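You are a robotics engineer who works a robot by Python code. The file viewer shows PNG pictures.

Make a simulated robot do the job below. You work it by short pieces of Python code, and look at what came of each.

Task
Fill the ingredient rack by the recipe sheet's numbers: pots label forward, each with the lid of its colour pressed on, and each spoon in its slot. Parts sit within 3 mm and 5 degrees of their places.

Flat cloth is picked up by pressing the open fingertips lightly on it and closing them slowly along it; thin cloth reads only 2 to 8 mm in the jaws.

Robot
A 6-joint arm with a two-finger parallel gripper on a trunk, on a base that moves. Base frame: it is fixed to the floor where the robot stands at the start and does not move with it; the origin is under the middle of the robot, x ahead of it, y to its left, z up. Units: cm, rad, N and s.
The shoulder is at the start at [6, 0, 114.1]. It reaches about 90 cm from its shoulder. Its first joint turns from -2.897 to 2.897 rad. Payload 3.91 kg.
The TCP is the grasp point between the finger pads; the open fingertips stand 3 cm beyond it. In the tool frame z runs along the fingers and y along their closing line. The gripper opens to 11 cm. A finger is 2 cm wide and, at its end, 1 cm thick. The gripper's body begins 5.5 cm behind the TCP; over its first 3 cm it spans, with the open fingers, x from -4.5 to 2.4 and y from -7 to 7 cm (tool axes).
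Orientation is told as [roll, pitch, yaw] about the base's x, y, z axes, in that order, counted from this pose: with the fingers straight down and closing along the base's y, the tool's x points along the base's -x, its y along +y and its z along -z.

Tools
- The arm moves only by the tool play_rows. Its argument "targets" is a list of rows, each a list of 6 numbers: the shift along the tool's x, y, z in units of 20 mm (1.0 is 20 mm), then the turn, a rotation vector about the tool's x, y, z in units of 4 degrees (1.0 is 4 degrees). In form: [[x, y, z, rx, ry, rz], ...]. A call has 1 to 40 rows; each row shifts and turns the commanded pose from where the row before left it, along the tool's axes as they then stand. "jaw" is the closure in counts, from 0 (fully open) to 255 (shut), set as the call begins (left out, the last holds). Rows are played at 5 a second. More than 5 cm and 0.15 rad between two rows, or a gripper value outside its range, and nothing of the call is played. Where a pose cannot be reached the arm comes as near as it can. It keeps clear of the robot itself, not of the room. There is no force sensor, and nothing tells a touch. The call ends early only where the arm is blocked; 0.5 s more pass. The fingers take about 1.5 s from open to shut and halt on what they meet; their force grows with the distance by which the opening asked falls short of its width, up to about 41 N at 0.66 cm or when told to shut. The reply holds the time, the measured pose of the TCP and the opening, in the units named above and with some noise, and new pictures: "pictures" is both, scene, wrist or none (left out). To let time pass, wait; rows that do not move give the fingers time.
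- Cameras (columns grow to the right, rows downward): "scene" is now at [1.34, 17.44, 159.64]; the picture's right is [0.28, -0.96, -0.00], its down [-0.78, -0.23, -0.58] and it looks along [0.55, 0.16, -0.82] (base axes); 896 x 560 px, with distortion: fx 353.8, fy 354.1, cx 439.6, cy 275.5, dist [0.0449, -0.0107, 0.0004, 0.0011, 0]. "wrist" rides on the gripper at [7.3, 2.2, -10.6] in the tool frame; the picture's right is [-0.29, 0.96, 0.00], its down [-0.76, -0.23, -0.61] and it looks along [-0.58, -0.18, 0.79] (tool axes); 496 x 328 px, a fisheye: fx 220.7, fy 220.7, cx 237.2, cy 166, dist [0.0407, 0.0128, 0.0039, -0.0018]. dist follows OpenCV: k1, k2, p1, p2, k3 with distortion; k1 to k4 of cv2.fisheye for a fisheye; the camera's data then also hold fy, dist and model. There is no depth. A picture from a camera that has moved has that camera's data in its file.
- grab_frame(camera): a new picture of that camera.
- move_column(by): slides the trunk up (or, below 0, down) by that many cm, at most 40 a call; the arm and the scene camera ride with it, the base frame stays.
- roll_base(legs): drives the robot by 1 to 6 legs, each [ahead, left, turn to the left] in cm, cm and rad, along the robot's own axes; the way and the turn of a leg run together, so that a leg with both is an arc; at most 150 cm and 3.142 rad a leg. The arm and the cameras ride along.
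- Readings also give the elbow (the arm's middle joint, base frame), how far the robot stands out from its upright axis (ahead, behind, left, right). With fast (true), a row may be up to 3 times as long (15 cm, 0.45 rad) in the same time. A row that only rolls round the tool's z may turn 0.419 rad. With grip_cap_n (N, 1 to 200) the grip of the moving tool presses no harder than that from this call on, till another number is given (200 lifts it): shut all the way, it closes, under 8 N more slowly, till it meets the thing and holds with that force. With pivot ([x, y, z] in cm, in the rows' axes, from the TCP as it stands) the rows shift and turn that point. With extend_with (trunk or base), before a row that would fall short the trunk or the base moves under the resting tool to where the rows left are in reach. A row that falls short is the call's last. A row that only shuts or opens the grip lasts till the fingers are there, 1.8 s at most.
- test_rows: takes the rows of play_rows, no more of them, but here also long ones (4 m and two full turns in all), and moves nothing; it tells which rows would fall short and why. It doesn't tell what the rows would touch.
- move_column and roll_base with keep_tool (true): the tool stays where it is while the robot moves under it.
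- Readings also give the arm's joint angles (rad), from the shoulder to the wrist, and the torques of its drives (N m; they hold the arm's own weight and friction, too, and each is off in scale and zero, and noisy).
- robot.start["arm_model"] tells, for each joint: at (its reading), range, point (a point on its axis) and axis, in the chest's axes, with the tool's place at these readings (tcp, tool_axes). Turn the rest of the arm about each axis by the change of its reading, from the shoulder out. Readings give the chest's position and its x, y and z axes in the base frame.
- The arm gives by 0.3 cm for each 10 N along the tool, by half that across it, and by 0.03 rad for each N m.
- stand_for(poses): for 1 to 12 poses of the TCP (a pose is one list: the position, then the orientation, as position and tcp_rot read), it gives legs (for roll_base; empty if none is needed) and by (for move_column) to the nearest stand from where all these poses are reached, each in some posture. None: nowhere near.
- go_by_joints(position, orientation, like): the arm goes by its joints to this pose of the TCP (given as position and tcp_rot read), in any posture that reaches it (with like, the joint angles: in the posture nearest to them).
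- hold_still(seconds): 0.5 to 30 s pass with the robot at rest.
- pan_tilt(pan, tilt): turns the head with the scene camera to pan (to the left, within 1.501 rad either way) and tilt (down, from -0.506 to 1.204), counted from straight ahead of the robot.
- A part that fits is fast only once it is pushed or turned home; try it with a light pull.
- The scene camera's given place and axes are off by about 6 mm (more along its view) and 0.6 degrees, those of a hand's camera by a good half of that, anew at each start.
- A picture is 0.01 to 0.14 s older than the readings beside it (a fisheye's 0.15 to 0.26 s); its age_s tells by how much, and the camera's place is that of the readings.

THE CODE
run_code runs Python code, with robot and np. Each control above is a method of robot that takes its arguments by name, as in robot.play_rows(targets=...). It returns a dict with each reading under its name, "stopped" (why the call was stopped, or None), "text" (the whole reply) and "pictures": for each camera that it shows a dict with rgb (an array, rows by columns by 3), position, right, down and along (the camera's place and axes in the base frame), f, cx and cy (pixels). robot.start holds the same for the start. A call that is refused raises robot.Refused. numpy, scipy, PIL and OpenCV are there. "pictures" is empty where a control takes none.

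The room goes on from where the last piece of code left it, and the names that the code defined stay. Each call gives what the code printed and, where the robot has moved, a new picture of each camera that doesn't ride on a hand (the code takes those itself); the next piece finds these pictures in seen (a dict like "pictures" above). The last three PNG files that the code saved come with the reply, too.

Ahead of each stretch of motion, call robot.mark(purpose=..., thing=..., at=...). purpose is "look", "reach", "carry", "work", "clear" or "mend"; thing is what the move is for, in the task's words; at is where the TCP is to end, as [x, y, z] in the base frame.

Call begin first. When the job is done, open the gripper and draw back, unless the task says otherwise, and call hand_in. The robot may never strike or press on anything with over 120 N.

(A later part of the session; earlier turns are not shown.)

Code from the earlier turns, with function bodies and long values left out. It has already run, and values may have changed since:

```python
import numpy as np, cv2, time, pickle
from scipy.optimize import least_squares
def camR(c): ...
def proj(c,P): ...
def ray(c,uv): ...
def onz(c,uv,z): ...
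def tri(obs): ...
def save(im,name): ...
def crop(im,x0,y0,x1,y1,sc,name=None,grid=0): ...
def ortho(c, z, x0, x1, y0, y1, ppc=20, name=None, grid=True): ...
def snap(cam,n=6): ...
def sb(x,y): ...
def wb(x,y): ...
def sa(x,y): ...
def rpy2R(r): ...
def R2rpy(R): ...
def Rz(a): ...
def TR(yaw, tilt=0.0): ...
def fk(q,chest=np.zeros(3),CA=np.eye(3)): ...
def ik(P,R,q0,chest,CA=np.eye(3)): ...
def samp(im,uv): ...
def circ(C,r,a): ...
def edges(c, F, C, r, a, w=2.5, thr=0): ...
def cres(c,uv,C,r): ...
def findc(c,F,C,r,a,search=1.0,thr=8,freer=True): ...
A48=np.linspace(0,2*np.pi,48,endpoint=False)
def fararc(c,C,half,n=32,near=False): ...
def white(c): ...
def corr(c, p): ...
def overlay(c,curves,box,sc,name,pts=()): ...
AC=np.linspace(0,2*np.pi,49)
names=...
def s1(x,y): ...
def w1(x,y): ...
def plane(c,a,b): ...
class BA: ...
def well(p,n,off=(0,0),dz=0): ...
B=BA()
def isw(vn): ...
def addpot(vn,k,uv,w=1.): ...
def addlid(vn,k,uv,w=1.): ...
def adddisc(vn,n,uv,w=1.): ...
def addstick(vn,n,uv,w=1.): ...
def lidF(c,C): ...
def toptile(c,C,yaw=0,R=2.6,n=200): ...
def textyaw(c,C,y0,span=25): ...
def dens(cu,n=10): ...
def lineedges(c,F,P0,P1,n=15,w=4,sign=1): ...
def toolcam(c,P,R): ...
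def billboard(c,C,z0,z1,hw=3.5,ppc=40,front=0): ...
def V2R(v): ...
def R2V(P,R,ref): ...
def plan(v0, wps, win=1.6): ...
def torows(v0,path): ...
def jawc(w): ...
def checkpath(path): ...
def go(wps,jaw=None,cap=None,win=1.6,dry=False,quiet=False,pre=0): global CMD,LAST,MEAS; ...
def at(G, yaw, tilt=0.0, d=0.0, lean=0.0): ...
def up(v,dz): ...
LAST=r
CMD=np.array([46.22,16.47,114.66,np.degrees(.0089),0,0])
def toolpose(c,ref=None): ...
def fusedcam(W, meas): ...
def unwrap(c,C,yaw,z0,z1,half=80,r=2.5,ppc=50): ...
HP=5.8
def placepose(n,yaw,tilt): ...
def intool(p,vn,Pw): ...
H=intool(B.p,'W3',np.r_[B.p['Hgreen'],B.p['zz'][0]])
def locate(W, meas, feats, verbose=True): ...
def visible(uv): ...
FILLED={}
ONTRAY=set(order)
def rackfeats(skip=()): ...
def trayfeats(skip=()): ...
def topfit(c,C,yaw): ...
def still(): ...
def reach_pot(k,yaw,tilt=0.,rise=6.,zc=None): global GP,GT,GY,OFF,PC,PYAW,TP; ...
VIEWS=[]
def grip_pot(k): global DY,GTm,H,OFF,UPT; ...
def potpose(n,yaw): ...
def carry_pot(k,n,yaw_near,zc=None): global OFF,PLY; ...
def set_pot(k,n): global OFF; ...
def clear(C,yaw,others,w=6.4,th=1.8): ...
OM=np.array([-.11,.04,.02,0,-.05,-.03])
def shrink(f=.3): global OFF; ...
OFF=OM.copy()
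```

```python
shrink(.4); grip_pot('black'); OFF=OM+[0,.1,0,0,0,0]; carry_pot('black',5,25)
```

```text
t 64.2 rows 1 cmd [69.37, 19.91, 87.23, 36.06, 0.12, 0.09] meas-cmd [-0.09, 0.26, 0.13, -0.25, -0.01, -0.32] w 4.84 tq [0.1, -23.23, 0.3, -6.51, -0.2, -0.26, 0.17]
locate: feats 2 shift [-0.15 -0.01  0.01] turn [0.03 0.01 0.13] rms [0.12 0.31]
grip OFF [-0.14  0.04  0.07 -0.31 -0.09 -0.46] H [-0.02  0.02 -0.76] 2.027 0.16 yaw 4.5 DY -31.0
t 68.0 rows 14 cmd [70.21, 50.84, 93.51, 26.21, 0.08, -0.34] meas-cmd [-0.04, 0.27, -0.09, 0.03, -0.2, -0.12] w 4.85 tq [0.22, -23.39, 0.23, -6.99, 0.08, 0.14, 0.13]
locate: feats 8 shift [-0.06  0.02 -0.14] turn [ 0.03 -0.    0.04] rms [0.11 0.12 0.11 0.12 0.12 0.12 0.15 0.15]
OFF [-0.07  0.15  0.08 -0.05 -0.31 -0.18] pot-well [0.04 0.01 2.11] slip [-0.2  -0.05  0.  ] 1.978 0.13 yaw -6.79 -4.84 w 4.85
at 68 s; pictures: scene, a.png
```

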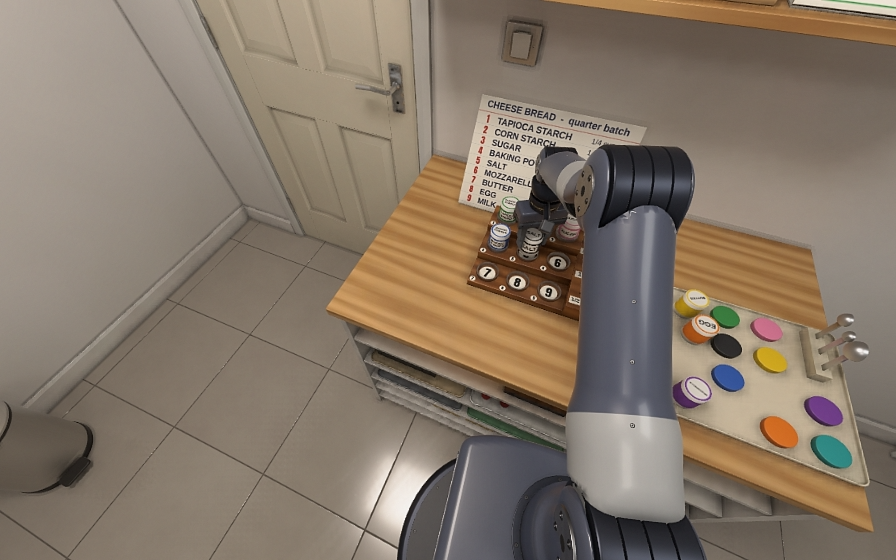

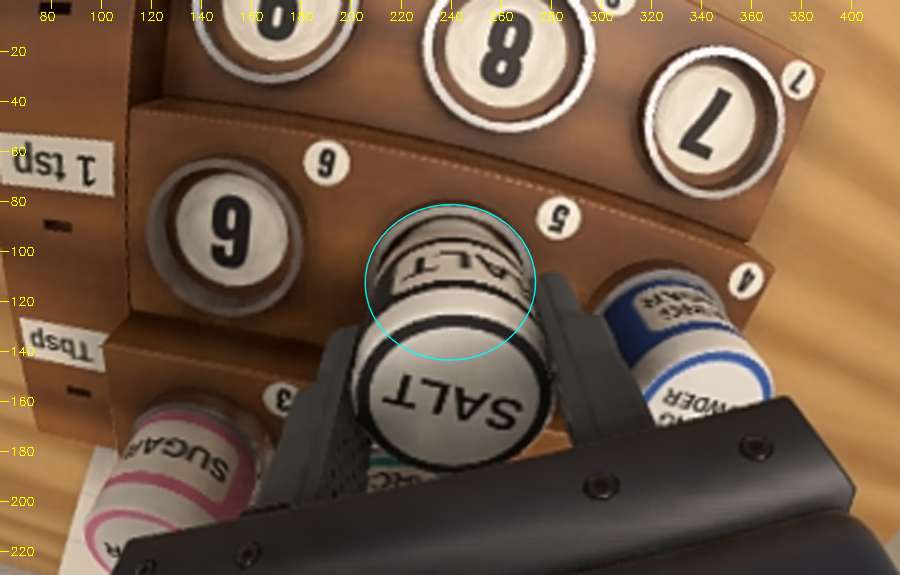

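```python
_,k,W,M,c=VIEWS[-1]; TP=toolpose(c); RY=np.degrees(B.p['rack'][3])
Ht=TP[:3]+V2R(TP)@H
for dz in(0,-.15,-.25,-.35):
    C,rr,e,yw=topfit(c,Ht+[0,0,dz],RY); print(dz,(C-Ht).round(2),round(rr,3),round(e,2),yw)
C,rr,e,yw=topfit(c,Ht+[0,0,-.25],RY)
def tile(c,C,yaw,n=520):
    t=np.clip(toptile(c,C,yaw,n=n),0,255).astype(np.uint8)
    for y in(-.42,.42): cv2.line(t,(0,int(n/2+y*n/5.2)),(n,int(n/2+y*n/5.2)),(255,0,0),1)
    return t
hv=VIEWS[-3]; gv=VIEWS[-2]
save(np.hstack([tile(hv[4],PC,5.0),tile(gv[4],PC,5.0),tile(c,C,RY)]),'a.png')
u=unwrap(c,C,RY,C[2]-6.5,C[2]+.3); u2=unwrap(B.cam('W1'),B.p['Pblack'],5.0,81.6,88.4); u3=unwrap(B.cam('W0'),B.p['Pblack'],5.0,81.6,88.4); m=min(len(u),len(u2)); save(np.hstack([u[:m],u2[:m],u3[:m]]),'b.png')
```

```text
0 [-0.2  -0.05  0.  ] 1.978 0.13 -6.792754261203633
-0.15 [-0.1  -0.02 -0.15] 2.006 0.14 -6.792754261203633
-0.25 [-0.03 -0.01 -0.25] 2.026 0.15 -6.792754261203633
-0.35 [ 0.04  0.   -0.35] 2.043 0.16 -6.792754261203633
at 68 s; pictures: a.png, b.png
```

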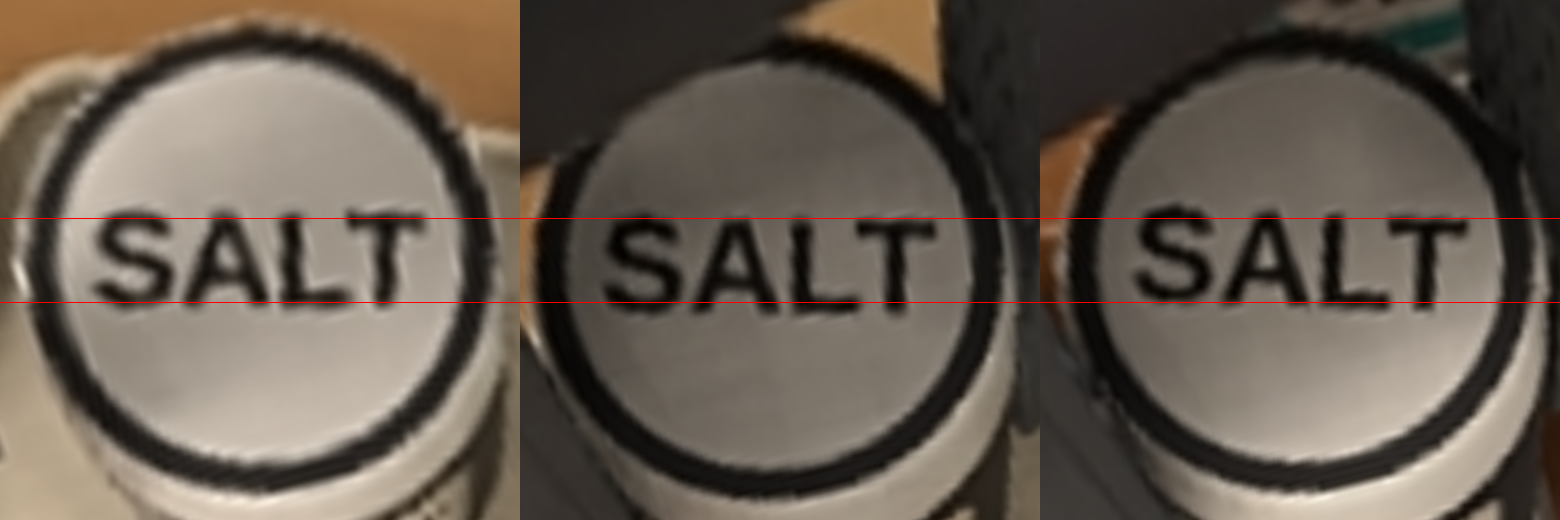

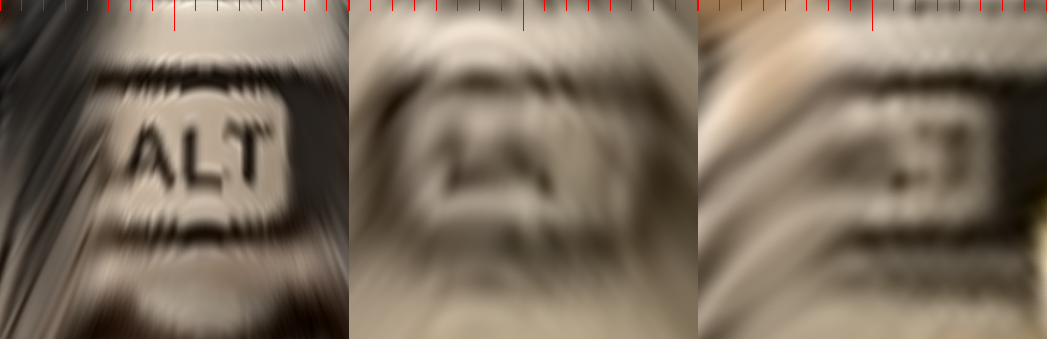

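```python
H=V2R(TP).T@(C-TP[:3]); DY=-6.8-TP[3]; PLY=RY-DY; print(H,PLY)
shrink(); set_pot('black',5)
OFF=OM.copy(); reach_pot('purple',107,rise=6.5)
```

```text
[ 0.00798314  0.02191431 -0.50991625] 28.163638776084127
t 69.6 rows 1 cmd [70.22, 50.92, 91.57, 28.18, 0.16, -0.3] meas-cmd [-0.18, 0.17, 0.08, -0.05, -0.22, 0.07] w 6.34 tq [-0.22, -24.19, 0.35, -6.42, 0.12, 0.0, 0.12]
locate: feats 8 shift [-0.15  0.03 -0.01] turn [-0.03 -0.05  0.06] rms [0.12 0.11 0.11 0.11 0.1  0.13 0.11 0.15]
SET black 5 off [-0.01 -0.01  0.  ] r 2.039 0.16 yaw err 0.0 OFF [-0.14  0.05  0.09 -0.1  -0.26 -0.03]
t 74.1 rows 17 cmd [44.72, 13.85, 92.49, 107.0, 0.05, 0.03] meas-cmd [-0.13, 0.15, -0.02, 0.09, 0.12, -0.09] w 6.34 tq [-0.74, -17.79, 0.34, -3.93, 0.02, 0.17, 0.2]
locate: feats 6 shift [ 0.01  0.03 -0.12] turn [ 0.06 -0.09  0.12] rms [0.17 0.22 0.2  0.26 0.25 0.22]
OFF [-0.12  0.06  0.03 -0.11  0.02 -0.2 ] pot d [ 0.01 -0.01] 2.035 0.12 yaw 147.3 147.3
at 74 s; pictures: scene, b.png, a.png
```

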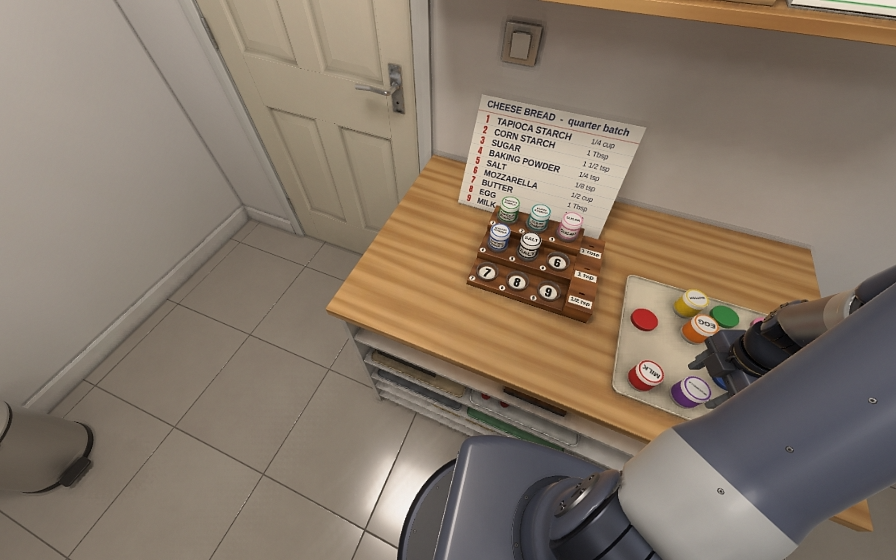

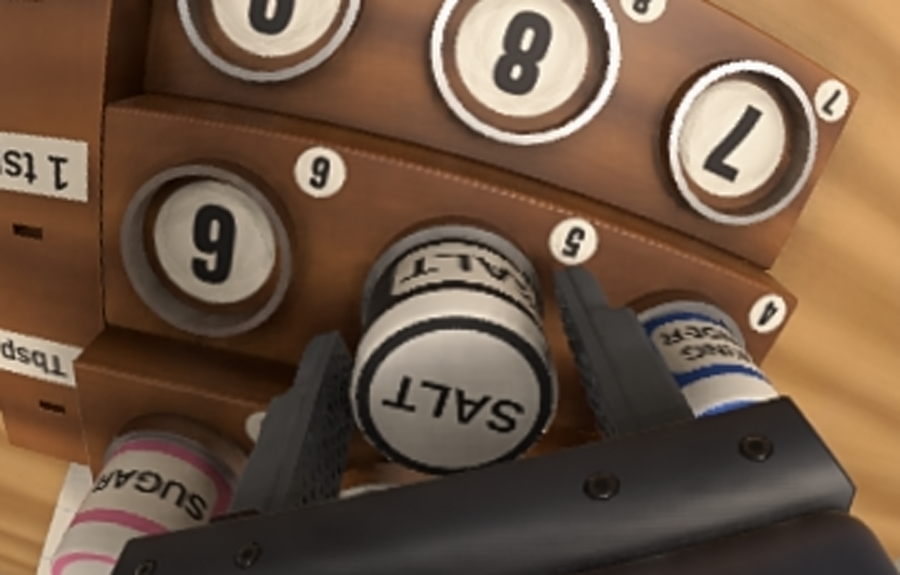

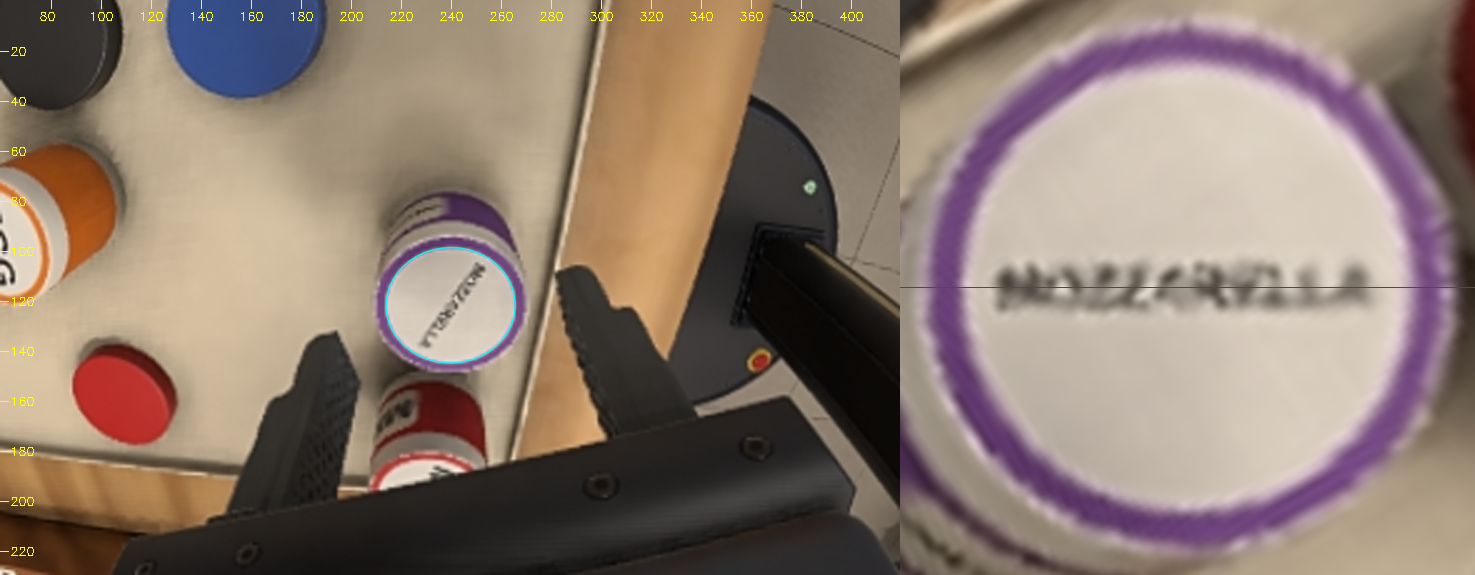

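```python
def grip_pot(k):
    global H,DY,OFF,GTm
    g=at(np.r_[PC[:2],B.p['zz'][0]-1.9],GY,GT,1.1)
    go([(g-OFF,1.8)],quiet=True); go([],jaw=255,cap=32,pre=1)
    assert 4.7<LAST['gripper_width']<5.1
    ONTRAY.discard(k); W=snap('wrist',4); c=locate(W,MEAS,trayfeats()); TP=toolpose(c); OFF=TP-CMD
    C,rr,e,yw=topfit(c,np.r_[PC[:2],B.p['zz'][0]],PYAW); H=V2R(TP).T@(C-TP[:3]); DY=(PYAW+yw)/2-TP[3]; GTm=TP[4:].copy()
    print('grip OFF',OFF.round(2),'H',H.round(2),round(rr,3),round(e,2),'yaw',yw,'DY',round(DY,2)); VIEWS.append(('grip',k,W,MEAS.copy(),c))
shrink(.4); grip_pot('purple'); OFF=OM+[0,.05,0,0,0,0]; carry_pot('purple',6,-45)
```

```text
t 76.7 rows 2 cmd [44.73, 13.84, 87.24, 107.05, 0.02, 0.1] meas-cmd [-0.11, 0.16, 0.05, -0.07, 0.21, 0.24] w 4.89 tq [-0.04, -18.54, 0.23, -3.7, -0.05, 0.13, 0.16]
locate: feats 3 shift [-0.02 -0.04 -0.05] turn [0.1  0.03 0.06] rms [0.2  0.22 0.22]
grip OFF [-0.1   0.04 -0.04 -0.12  0.15  0.14] H [ 0.02  0.01 -0.86] 2.039 0.16 yaw 147.55 DY 40.5
t 82.6 rows 26 cmd [69.55, 42.91, 93.4, -45.29, 0.22, 0.27] meas-cmd [-0.07, 0.07, -0.04, 0.2, 0.01, -0.04] w 4.89 tq [-0.18, -23.63, 0.38, -6.76, 0.03, 0.08, 0.12]
locate: feats 5 shift [-0.03  0.12  0.02] turn [-0.06 -0.03  0.01] rms [0.16 0.18 0.15 0.15 0.15]
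OFF [-0.08 -0.01 -0.06  0.15 -0.04 -0.04] pot-well [ 0.03 -0.1   1.97] slip [0. 0. 0.] 2.036 0.14 yaw -4.79 -4.64 w 4.89
at 83 s; pictures: scene, a.png
```

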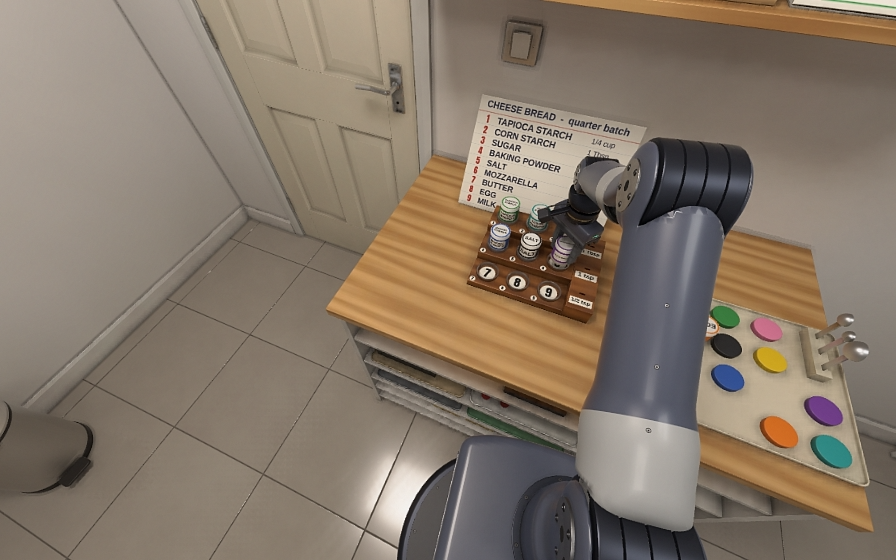

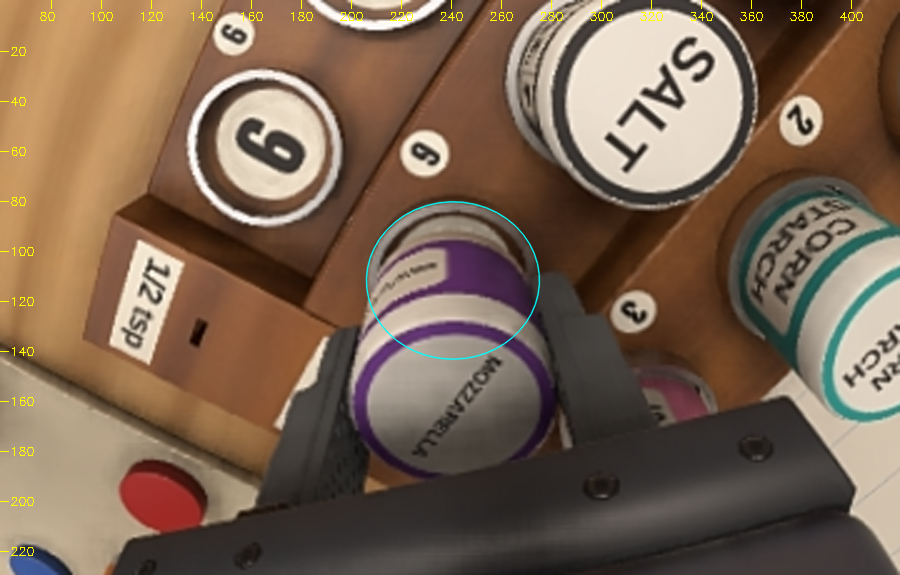

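```python
shrink(); set_pot('purple',6)
OFF=OM.copy(); reach_pot('yellow',-127,rise=6.5)
```

```text
t 84.2 rows 1 cmd [69.55, 42.98, 91.26, -45.34, 0.22, 0.27] meas-cmd [0.0, 0.22, -0.05, -0.27, 0.07, 0.07] w 6.41 tq [-0.26, -23.64, 0.22, -6.12, -0.01, 0.03, 0.2]
locate: feats 4 shift [-0.12  0.13  0.04] turn [-0.04 -0.07  0.01] rms [0.16 0.15 0.12 0.16]
SET purple 6 off [-0.   -0.05  0.  ] r 2.035 0.12 yaw err -0.5 OFF [-0.07  0.01 -0.01 -0.33  0.02  0.1 ]
t 88.3 rows 17 cmd [67.22, 11.75, 92.49, -127.0, 0.05, 0.03] meas-cmd [-0.04, 0.1, 0.02, -0.14, 0.06, 0.03] w 6.41 tq [-0.68, -24.59, 0.34, -6.65, 0.05, 0.0, 0.19]
locate: feats 4 shift [0.11 0.05 0.08] turn [-0.05  0.1   0.03] rms [0.18 0.28 0.19 0.17]
OFF [-0.04 -0.13  0.02 -0.05  0.1  -0.02] pot d [-0.01  0.  ] 2.031 0.14 yaw -159.6 -159.6
at 88 s; pictures: scene, b.png, a.png
```

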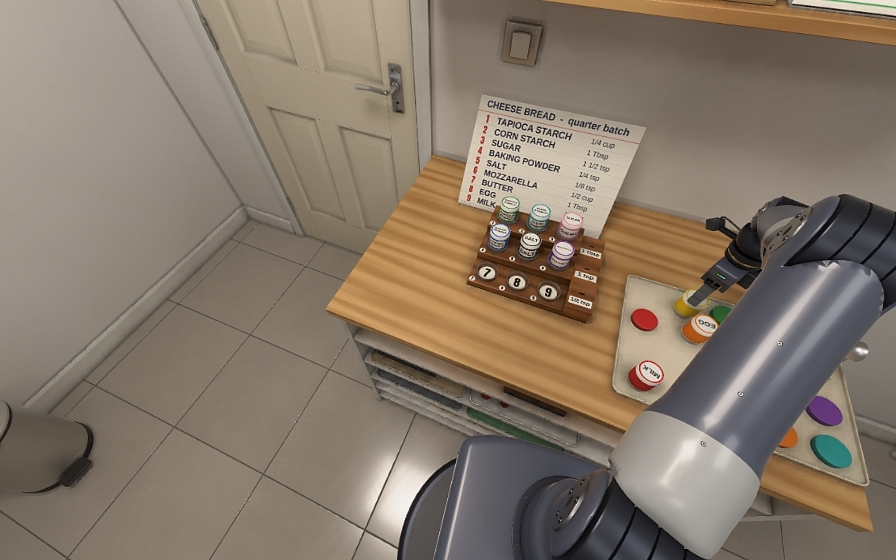

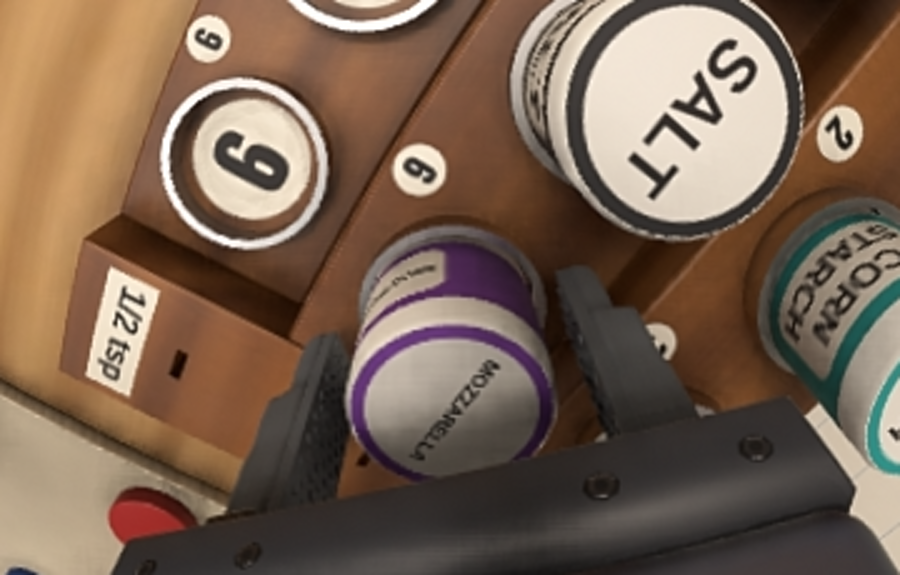

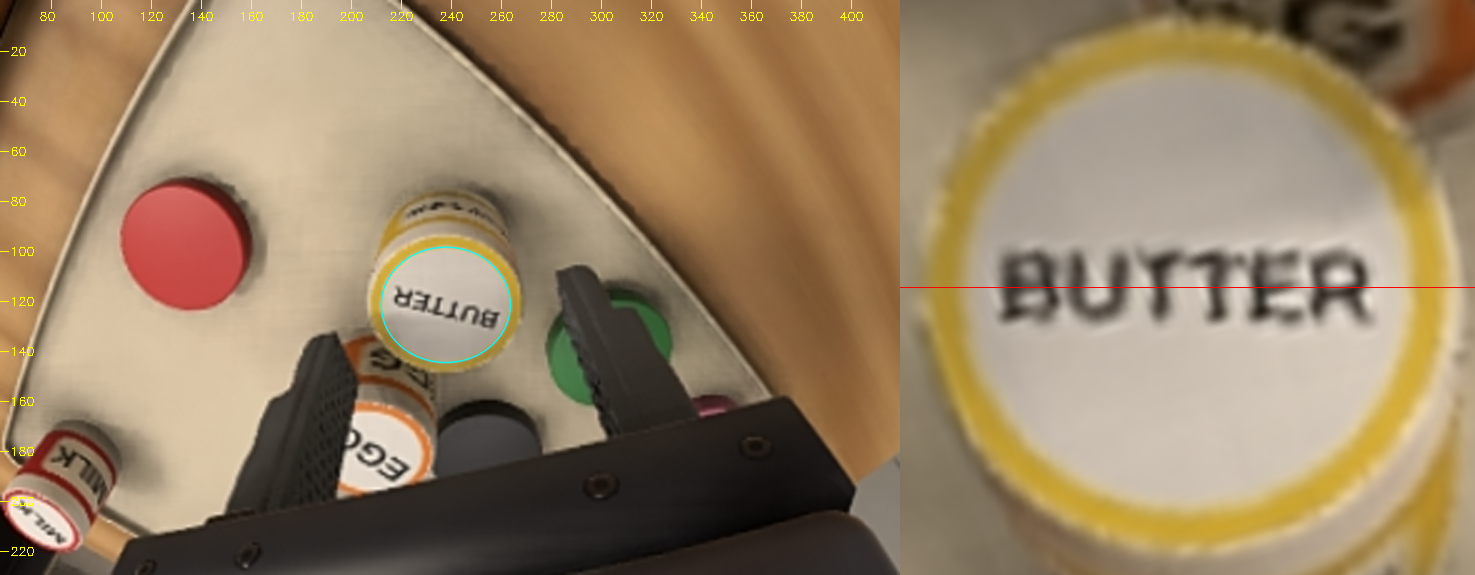

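```python
def between(a,b,xy):
    l1=np.linalg.norm(a[:2]-xy); l2=np.linalg.norm(b[:2]-xy); v=a+(b-a)*l1/(l1+l2); v[:2]=xy; return v
def carry_pot(k,n,yaw_near,via=None,lift=9):
    global OFF,PLY,H,DY
    RY=np.degrees(B.p['rack'][3]); PLY=RY-DY; PLY+=360*np.round((yaw_near-PLY)/360); pl=potpose(n,PLY)
    robot.mark(purpose='carry',thing=names[k]+' pot to place %d'%n,at=pl[:3].round(1).tolist())
    a=up(CMD,lift); b=up(pl-OFF,5); h=up(pl-OFF,2.1)
    go([(a,3)]+([(between(a,b,np.array(via)),4.7)] if via else [])+[(b,4.7),(h,2.),(up(h,-.05),.05)])
    W=snap('wrist',5); c=locate(W,MEAS,rackfeats((n,))); TP=toolpose(c); OFF=TP-CMD
    Ht=TP[:3]+V2R(TP)@H; C,rr,e,yw=topfit(c,Ht,RY)
    print('OFF',OFF.round(2),'pot-well',(Ht-well(B.p,n,dz=HP)).round(2),'slip',(C-Ht).round(2),round(rr,3),round(e,2),'yaw',round(yw,2),round(TP[3]+DY,2),'w',LAST['gripper_width'])
    VIEWS.append(('over',k,W,MEAS.copy(),c))
    overlay(c,[circ(well(B.p,n,dz=1),2.9,AC)],(60,0,420,230),2.5,'a.png')
shrink(.4); grip_pot('yellow'); OFF=OM+[0,.05,0,0,0,0]; carry_pot('yellow',7,28,via=(60,41))
```

```text
t 90.9 rows 2 cmd [67.18, 11.83, 87.24, -126.98, -0.01, 0.02] meas-cmd [-0.06, 0.07, -0.06, -0.04, 0.07, 0.03] w 4.85 tq [-0.32, -24.31, 0.34, -6.82, 0.08, 0.13, 0.14]
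locate: feats 1 shift [0.07 0.09 0.07] turn [-0.07  0.07 -0.02] rms [0.17]
grip OFF [-0.03 -0.02 -0.06  0.02  0.07 -0.  ] H [-0.06  0.01 -0.88] 2.032 0.09 yaw -159.6 DY -32.64
t 97.1 rows 26 cmd [62.87, 59.52, 90.88, 27.85, 0.11, 0.05] meas-cmd [-0.14, 0.03, 0.07, -0.06, 0.29, -0.22] w 4.85 tq [0.21, -22.69, 0.36, -5.76, 0.1, 0.04, 0.12]
locate: feats 8 shift [ 0.12 -0.   -0.07] turn [0.05 0.02 0.05] rms [0.13 0.12 0.13 0.13 0.13 0.14 0.11 0.13]
OFF [-0.22  0.13  0.06 -0.07  0.21 -0.27] pot-well [-0.11  0.04  2.09] slip [-0.01 -0.    0.  ] 2.034 0.11 yaw -5.29 -4.87 w 4.85
at 97 s; pictures: scene, a.png
```

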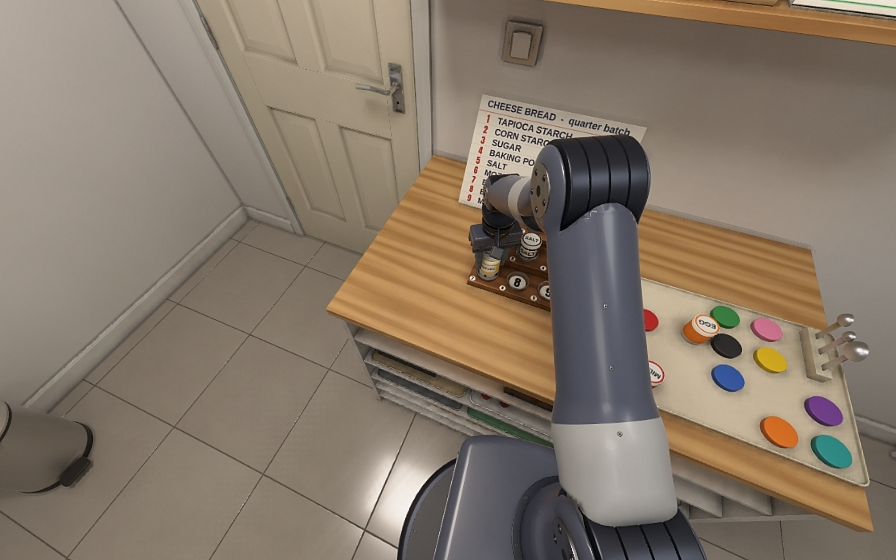

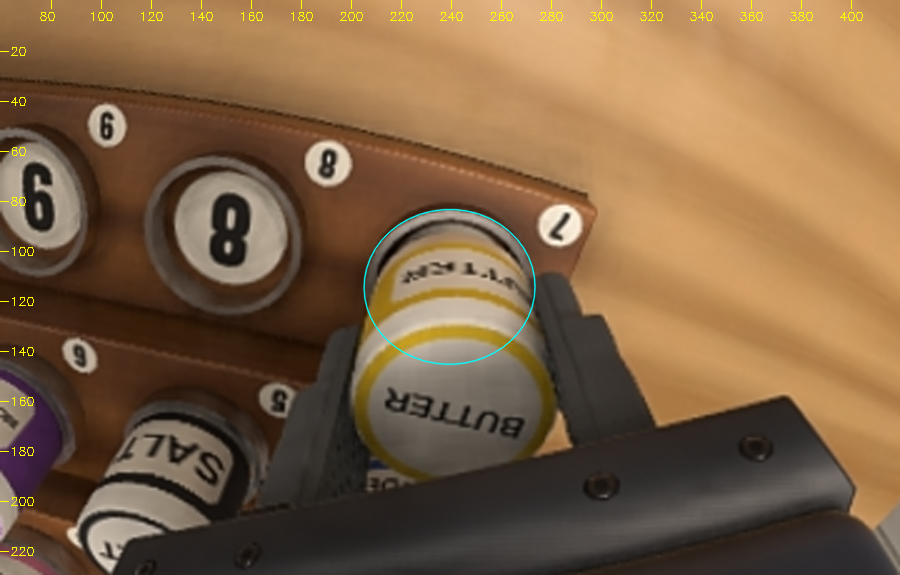

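```python
shrink(); set_pot('yellow',7)
OFF=OM.copy(); reach_pot('orange',133,rise=8)
```

```text
t 98.7 rows 1 cmd [62.9, 59.54, 88.7, 27.87, 0.03, 0.12] meas-cmd [0.08, 0.08, -0.06, -0.08, 0.26, -0.29] w 6.44 tq [-0.14, -22.94, 0.34, -5.72, 0.03, 0.01, 0.15]
locate: feats 6 shift [-0.    0.01 -0.11] turn [ 0.05 -0.05  0.01] rms [0.15 0.12 0.14 0.16 0.13 0.11]
SET yellow 7 off [ 0.06 -0.06  0.  ] r 2.033 0.08 yaw err -0.25 OFF [-0.05 -0.05  0.03 -0.13  0.09 -0.26]
t 103.9 rows 21 cmd [60.58, 10.52, 92.49, 133.0, 0.05, 0.03] meas-cmd [-0.21, 0.04, -0.12, -0.02, 0.12, -0.2] w 6.44 tq [-0.42, -22.06, 0.42, -6.02, 0.04, -0.02, 0.19]
locate: feats 4 shift [ 0.05  0.02 -0.02] turn [-0.03  0.03  0.02] rms [0.16 0.25 0.27 0.19]
OFF [-0.21 -0.07 -0.06 -0.02  0.2  -0.27] pot d [-0.01  0.  ] 2.022 0.12 yaw 172.0 173
at 104 s; pictures: scene, b.png, a.png
```

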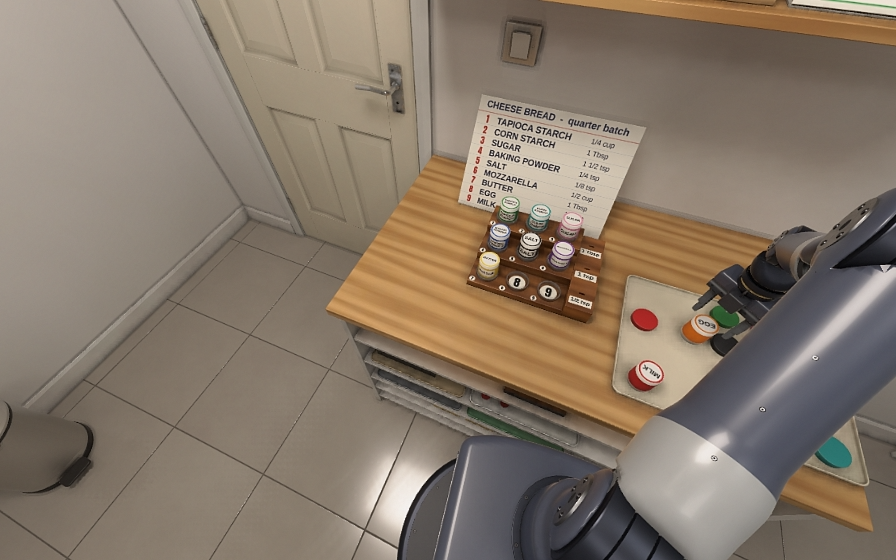

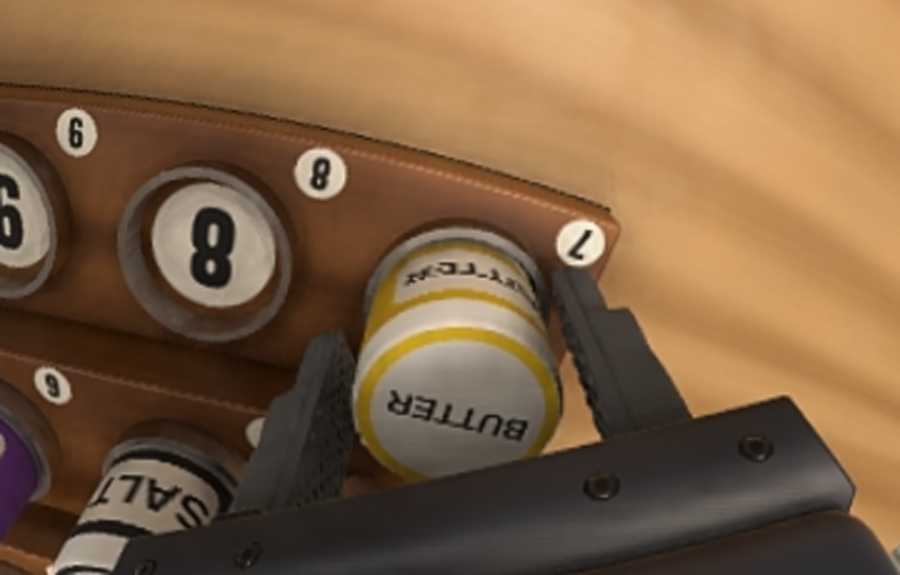

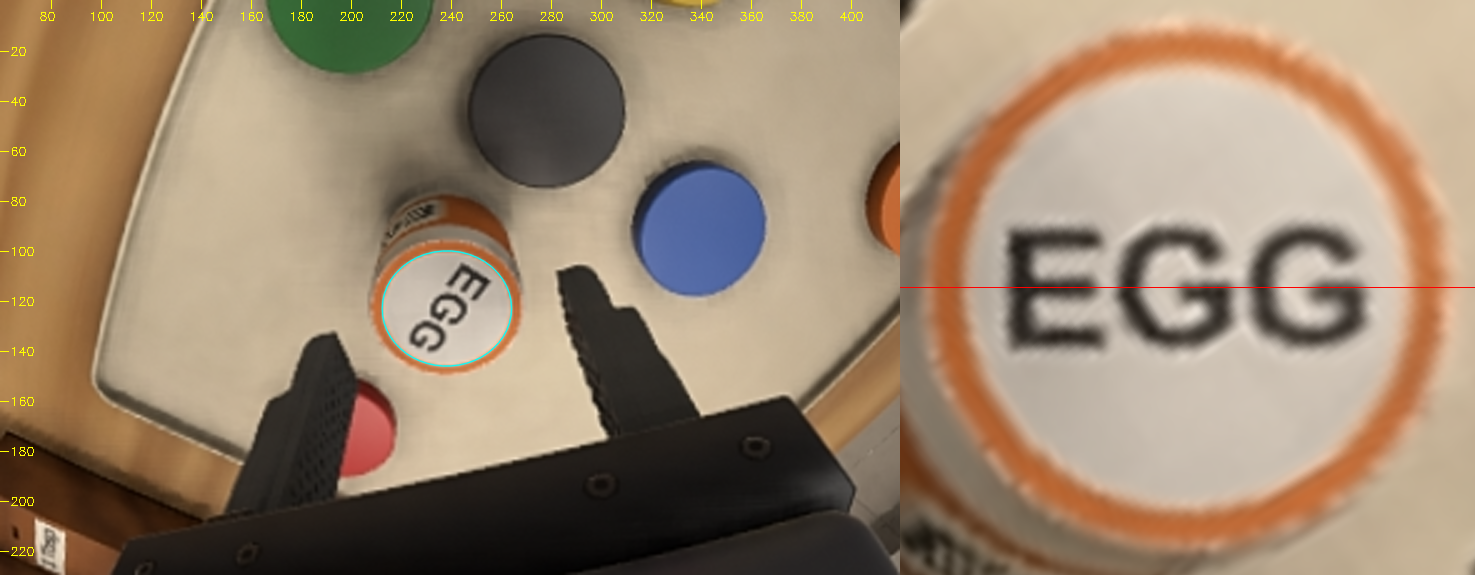

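```python
shrink(.4); grip_pot('orange'); OFF=OM+[0,.05,0,0,0,0]; carry_pot('orange',8,-45,lift=7.5)
```

```text
t 106.4 rows 2 cmd [60.61, 10.56, 87.27, 133.01, -0.05, 0.13] meas-cmd [-0.26, 0.21, -0.02, 0.03, 0.11, -0.24] w 4.86 tq [-0.34, -23.47, 0.34, -5.52, -0.04, 0.06, 0.17]
locate: feats 2 shift [ 0.04 -0.07  0.03] turn [ 0.04 -0.03  0.  ] rms [0.18 0.2 ]
grip OFF [-0.21  0.09 -0.08 -0.02  0.03 -0.26] H [ 0.16  0.01 -0.87] 2.035 0.14 yaw 172.0 DY 39.01
t 112.9 rows 29 cmd [62.35, 51.47, 90.9, -43.8, 0.03, -0.11] meas-cmd [-0.08, 0.01, -0.02, -0.31, 0.03, 0.28] w 4.86 tq [-0.02, -21.19, 0.23, -5.79, 0.11, 0.06, 0.12]
locate: feats 4 shift [-0.06  0.01 -0.15] turn [-0.01  0.04 -0.1 ] rms [0.14 0.15 0.12 0.14]
OFF [-0.13  0.09  0.07 -0.19 -0.06  0.16] pot-well [-0.01  0.01  2.1 ] slip [ 0. -0.  0.] 2.033 0.14 yaw -4.79 -4.98 w 4.86
at 113 s; pictures: scene, a.png
```

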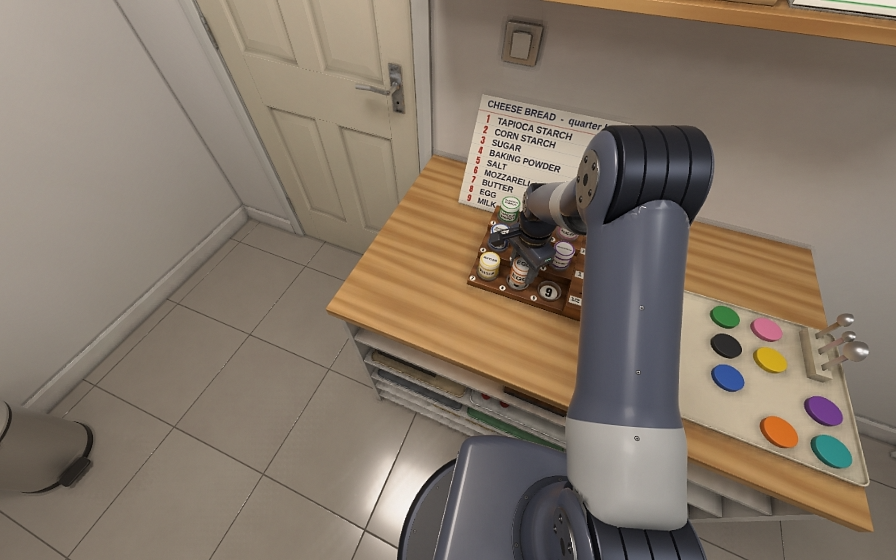

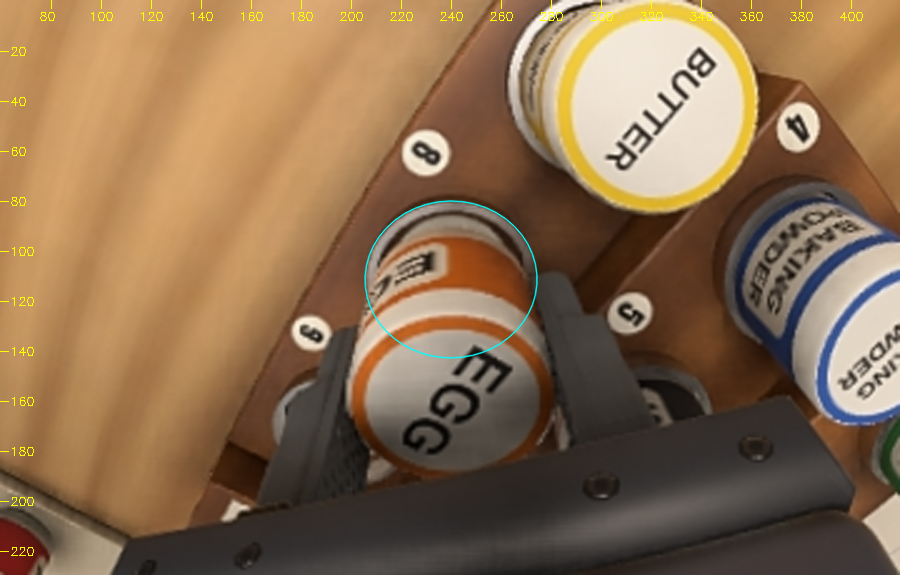

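```python
shrink(); set_pot('orange',8)
OFF=OM.copy(); reach_pot('red',12,rise=7)
```

```text
t 114.8 rows 1 cmd [62.35, 51.5, 88.71, -43.75, 0.03, -0.17] meas-cmd [0.03, -0.04, 0.11, -0.2, -0.14, 0.28] w 6.36 tq [-0.45, -21.69, 0.18, -5.46, 0.0, 0.06, 0.21]
locate: feats 3 shift [-0.08  0.09  0.02] turn [-0.04 -0.04  0.01] rms [0.11 0.15 0.08]
SET orange 8 off [ 0.04 -0.05  0.  ] r 2.035 0.13 yaw err -0.25 OFF [-0.02 -0.08  0.18 -0.29 -0.13  0.25]
t 118.6 rows 15 cmd [45.54, 22.19, 92.49, 12.0, 0.05, 0.03] meas-cmd [-0.19, 0.18, 0.12, -0.08, 0.01, 0.26] w 6.36 tq [-0.53, -15.4, 0.21, -4.26, -0.04, -0.01, 0.19]
locate: feats 5 shift [-0.2   0.07  0.09] turn [-0.01 -0.02  0.05] rms [0.18 0.16 0.16 0.19 0.15]
OFF [-0.03  0.01 -0.01 -0.16  0.    0.17] pot d [-0.    0.01] 2.024 0.14 yaw 153.85 153.6
at 119 s; pictures: scene, b.png, a.png
```

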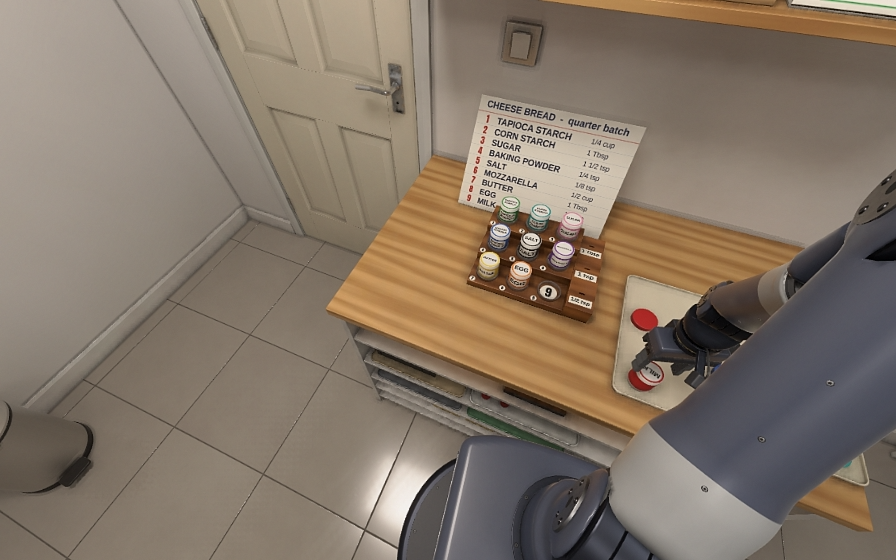

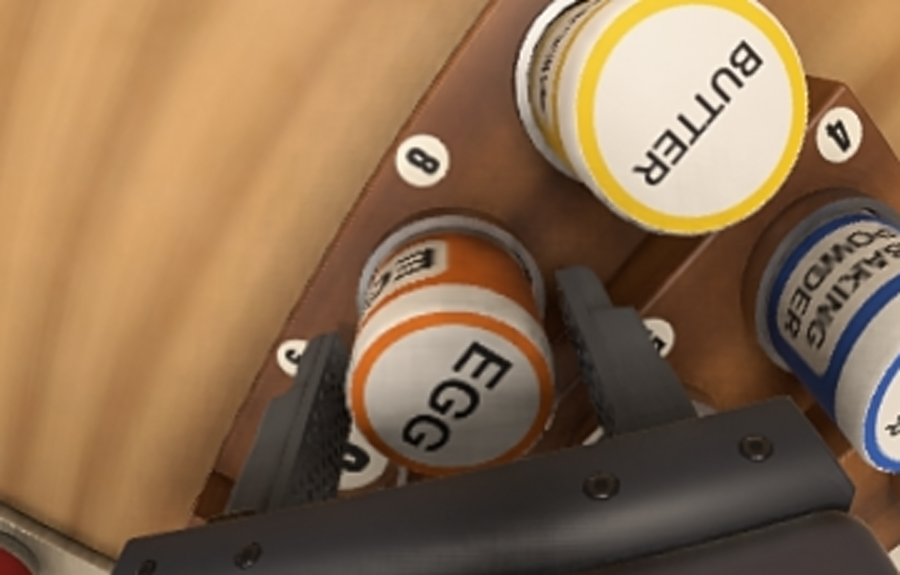

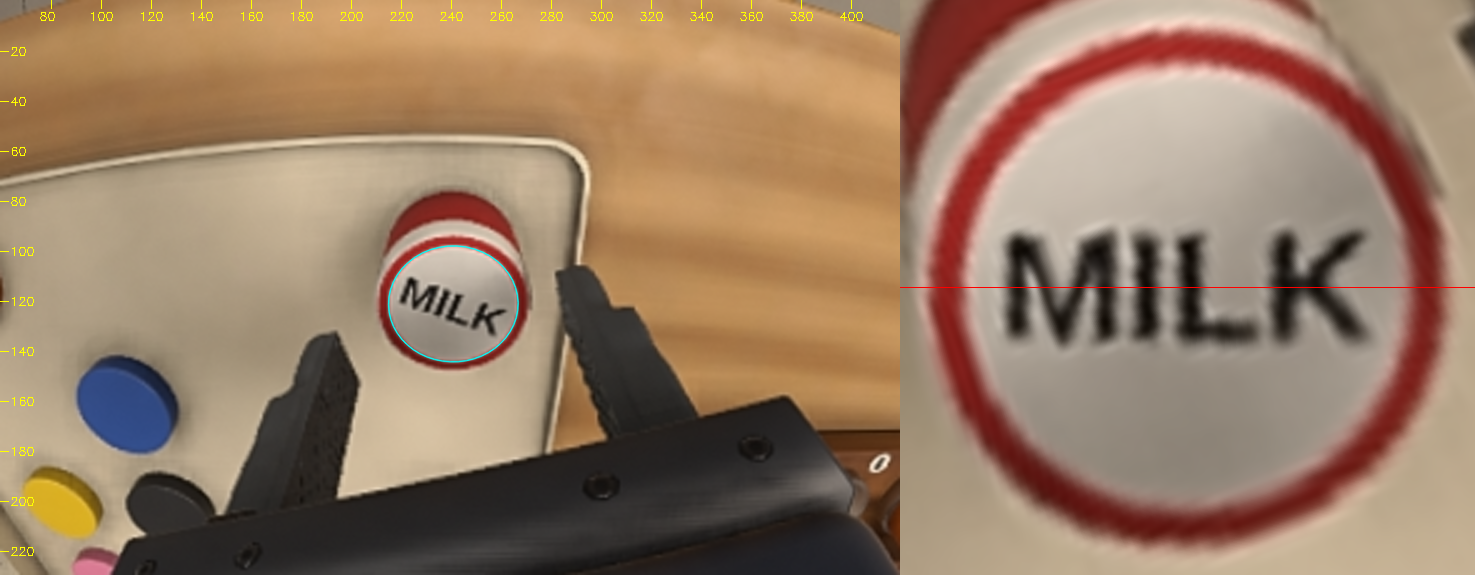

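```python
def grip_pot(k,gd=1.9):
    global H,DY,OFF,GTm
    g=at(np.r_[PC[:2],B.p['zz'][0]-gd],GY,GT,1.1)
    go([(g-OFF,1.8)],quiet=True); go([],jaw=255,cap=32,pre=1)
    assert 4.7<LAST['gripper_width']<5.1
    ONTRAY.discard(k); W=snap('wrist',4); c=locate(W,MEAS,trayfeats()); TP=toolpose(c); OFF=TP-CMD
    C,rr,e,yw=topfit(c,np.r_[PC[:2],B.p['zz'][0]],PYAW); H=V2R(TP).T@(C-TP[:3]); DY=(PYAW+yw)/2-TP[3]; GTm=TP[4:].copy()
    print('grip OFF',OFF.round(2),'H',H.round(2),round(rr,3),round(e,2),'yaw',yw,'DY',round(DY,2)); VIEWS.append(('grip',k,W,MEAS.copy(),c))
def rackfeats(skip=()):
    return [('w',well(B.p,n,B.p['stick']),B.p['rr'][3],3.2) for n in range(1,10)]+[('w',well(B.p,n),B.p['rr'][1],1.6) for n in range(1,10) if n not in FILLED and n not in skip]+[('w',C,2.033,3.2) for n,C in FILLED.items() if n not in skip and n not in LIDDED]
LIDDED={}
shrink(.4); grip_pot('red',1.2); OFF=OM+[0,.05,0,0,0,0]; carry_pot('red',9,-145,lift=6.5)
```

```text
t 121.2 rows 2 cmd [45.5, 22.21, 87.96, 12.06, 0.03, -0.05] meas-cmd [-0.14, 0.24, 0.14, -0.09, -0.14, -0.12] w 4.83 tq [-0.08, -16.58, 0.26, -3.35, -0.02, -0.08, 0.18]
locate: feats 3 shift [-0.03 -0.03 -0.01] turn [ 0.04 -0.01  0.05] rms [0.11 0.14 0.17]
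grip OFF [-0.12  0.2   0.08 -0.17 -0.13 -0.25] H [-0.05  0.01 -0.02] 2.036 0.14 yaw 154.1 DY 142.08
t 127.2 rows 26 cmd [61.62, 43.64, 91.74, -146.87, -0.05, -0.27] meas-cmd [-0.14, -0.04, 0.03, -0.03, 0.17, -0.07] w 4.83 tq [0.15, -20.9, 0.27, -5.34, 0.09, -0.01, 0.1]
locate: feats 6 shift [-0.12  0.05 -0.07] turn [-0.07  0.12  0.07] rms [0.28 2.18 0.12 0.17 0.28 0.28]
OFF [-0.14  0.05  0.1   0.03  0.24 -0.24] pot-well [-0.03 -0.04  2.13] slip [-0.01 -0.    0.  ] 2.04 0.18 yaw -4.79 -4.77 w 4.83
at 127 s; pictures: scene, a.png
```

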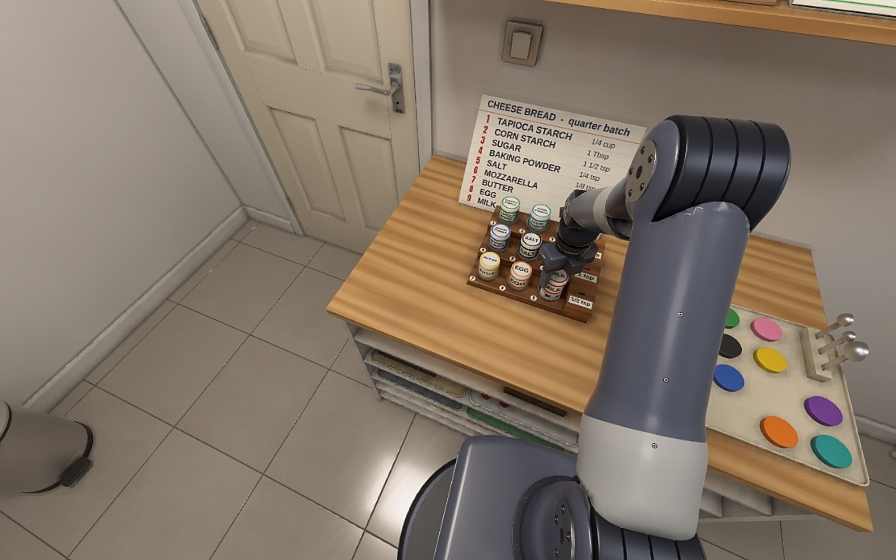

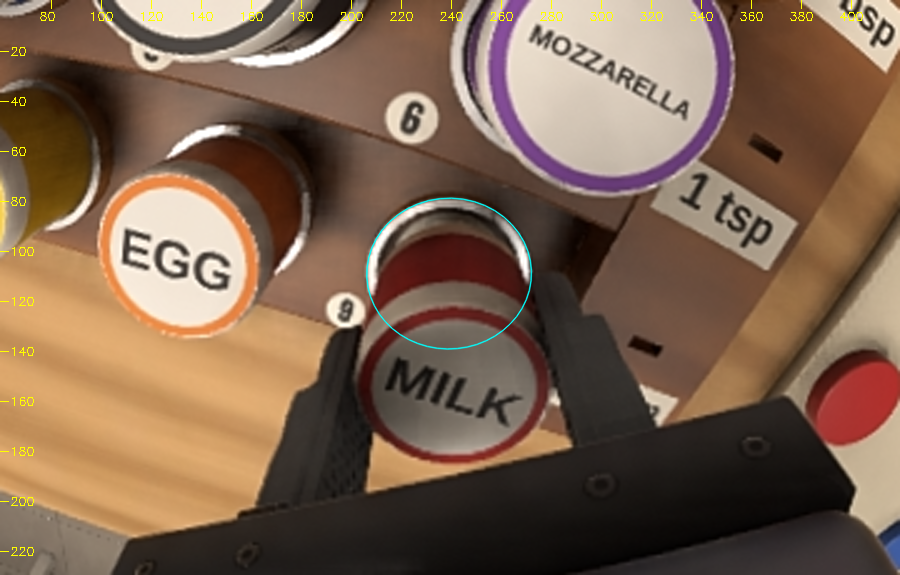

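```python
def locate(W,meas,feats,verbose=True,ret=False):
    c0=fusedcam(W,meas); k=B.p['iw']; c0['f']*=1+k[0]; c0['fy']*=1+k[0]; c0['cx']+=k[1]; c0['cy']+=k[2]
    c=corr(c0,B.p['mw']); F=white(c); ob=[]
    for i,(kind,C,rr,half) in enumerate(feats):
        a=A48 if half>=3.1 else fararc(c,C,half); uv=proj(c,circ(C,rr,a))
        keep=visible(uv)
        if keep.sum()<12: continue
        try: f=findc(c,lidF(c,C) if kind=='lid' else F,C,rr,a[keep],.25)
        except Exception as ex: continue
        if f is None or f[3]>.3 or abs(f[1]-rr)>.08 or len(f[2])<10: continue
        ob.append((C,rr,f[2],i))
    sd=np.r_[[.06]*3,[.0015]*3]
    def fn(x):
        cc=corr(c0,B.p['mw']+x); o=[cres(cc,uv,C,rr)*1.5 for C,rr,uv,_ in ob]
        o=np.concatenate(o+[np.zeros(0)]); return np.r_[np.sign(o)*np.sqrt(2*(np.sqrt(1+o*o)-1)),x/sd]
    while True:
        s=least_squares(fn,np.zeros(6),x_scale=sd); c=corr(c0,B.p['mw']+s.x); rms=[np.sqrt(np.mean(cres(c,uv,C,rr)**2)) for C,rr,uv,_ in ob]
        if len(ob)>1 and max(rms)>.6: ob.pop(int(np.argmax(rms)))
        else: break
    if verbose: print('locate: feats',len(ob),'shift',s.x[:3].round(2),'turn',np.degrees(s.x[3:]).round(2),'rms',np.round(rms,2))
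    return (c,ob) if ret else c
shrink(); set_pot('red',9)
gv=[v for v in VIEWS if v[0]=='grip']
tiles=[]
for name,k in[('teal','yellow'),('teal','orange'),('teal','pink'),('blue','orange'),('purple','blue'),('orange','blue'),('black','red'),('yellow','red')]:
    c=[v for v in gv if v[1]==name][0][4]; tiles.append(billboard(c,B.p['L'+k],81.5,84.5,ppc=55,front=2.8))
save(np.vstack([np.hstack(tiles[:4]),np.hstack(tiles[4:])]),'a.png')
crop([v for v in gv if v[1]=='teal'][0][2]['rgb'],60,0,460,200,3.5,'c.png')
```

```text
t 129.0 rows 1 cmd [61.63, 43.69, 89.55, -146.88, -0.14, -0.21] meas-cmd [-0.19, 0.17, -0.13, -0.03, 0.31, -0.14] w 6.35 tq [-0.11, -20.9, 0.37, -5.2, -0.05, 0.02, 0.2]
locate: feats 6 shift [-0.    0.15 -0.05] turn [-0.06  0.05  0.04] rms [0.34 0.35 0.11 0.19 0.16 0.23]
SET red 9 off [-0.02 -0.03  0.  ] r 2.035 0.15 yaw err 0.25 OFF [-0.18  0.05  0.05  0.01  0.37 -0.18]
at 129 s; pictures: scene, b.png, a.png, c.png
```

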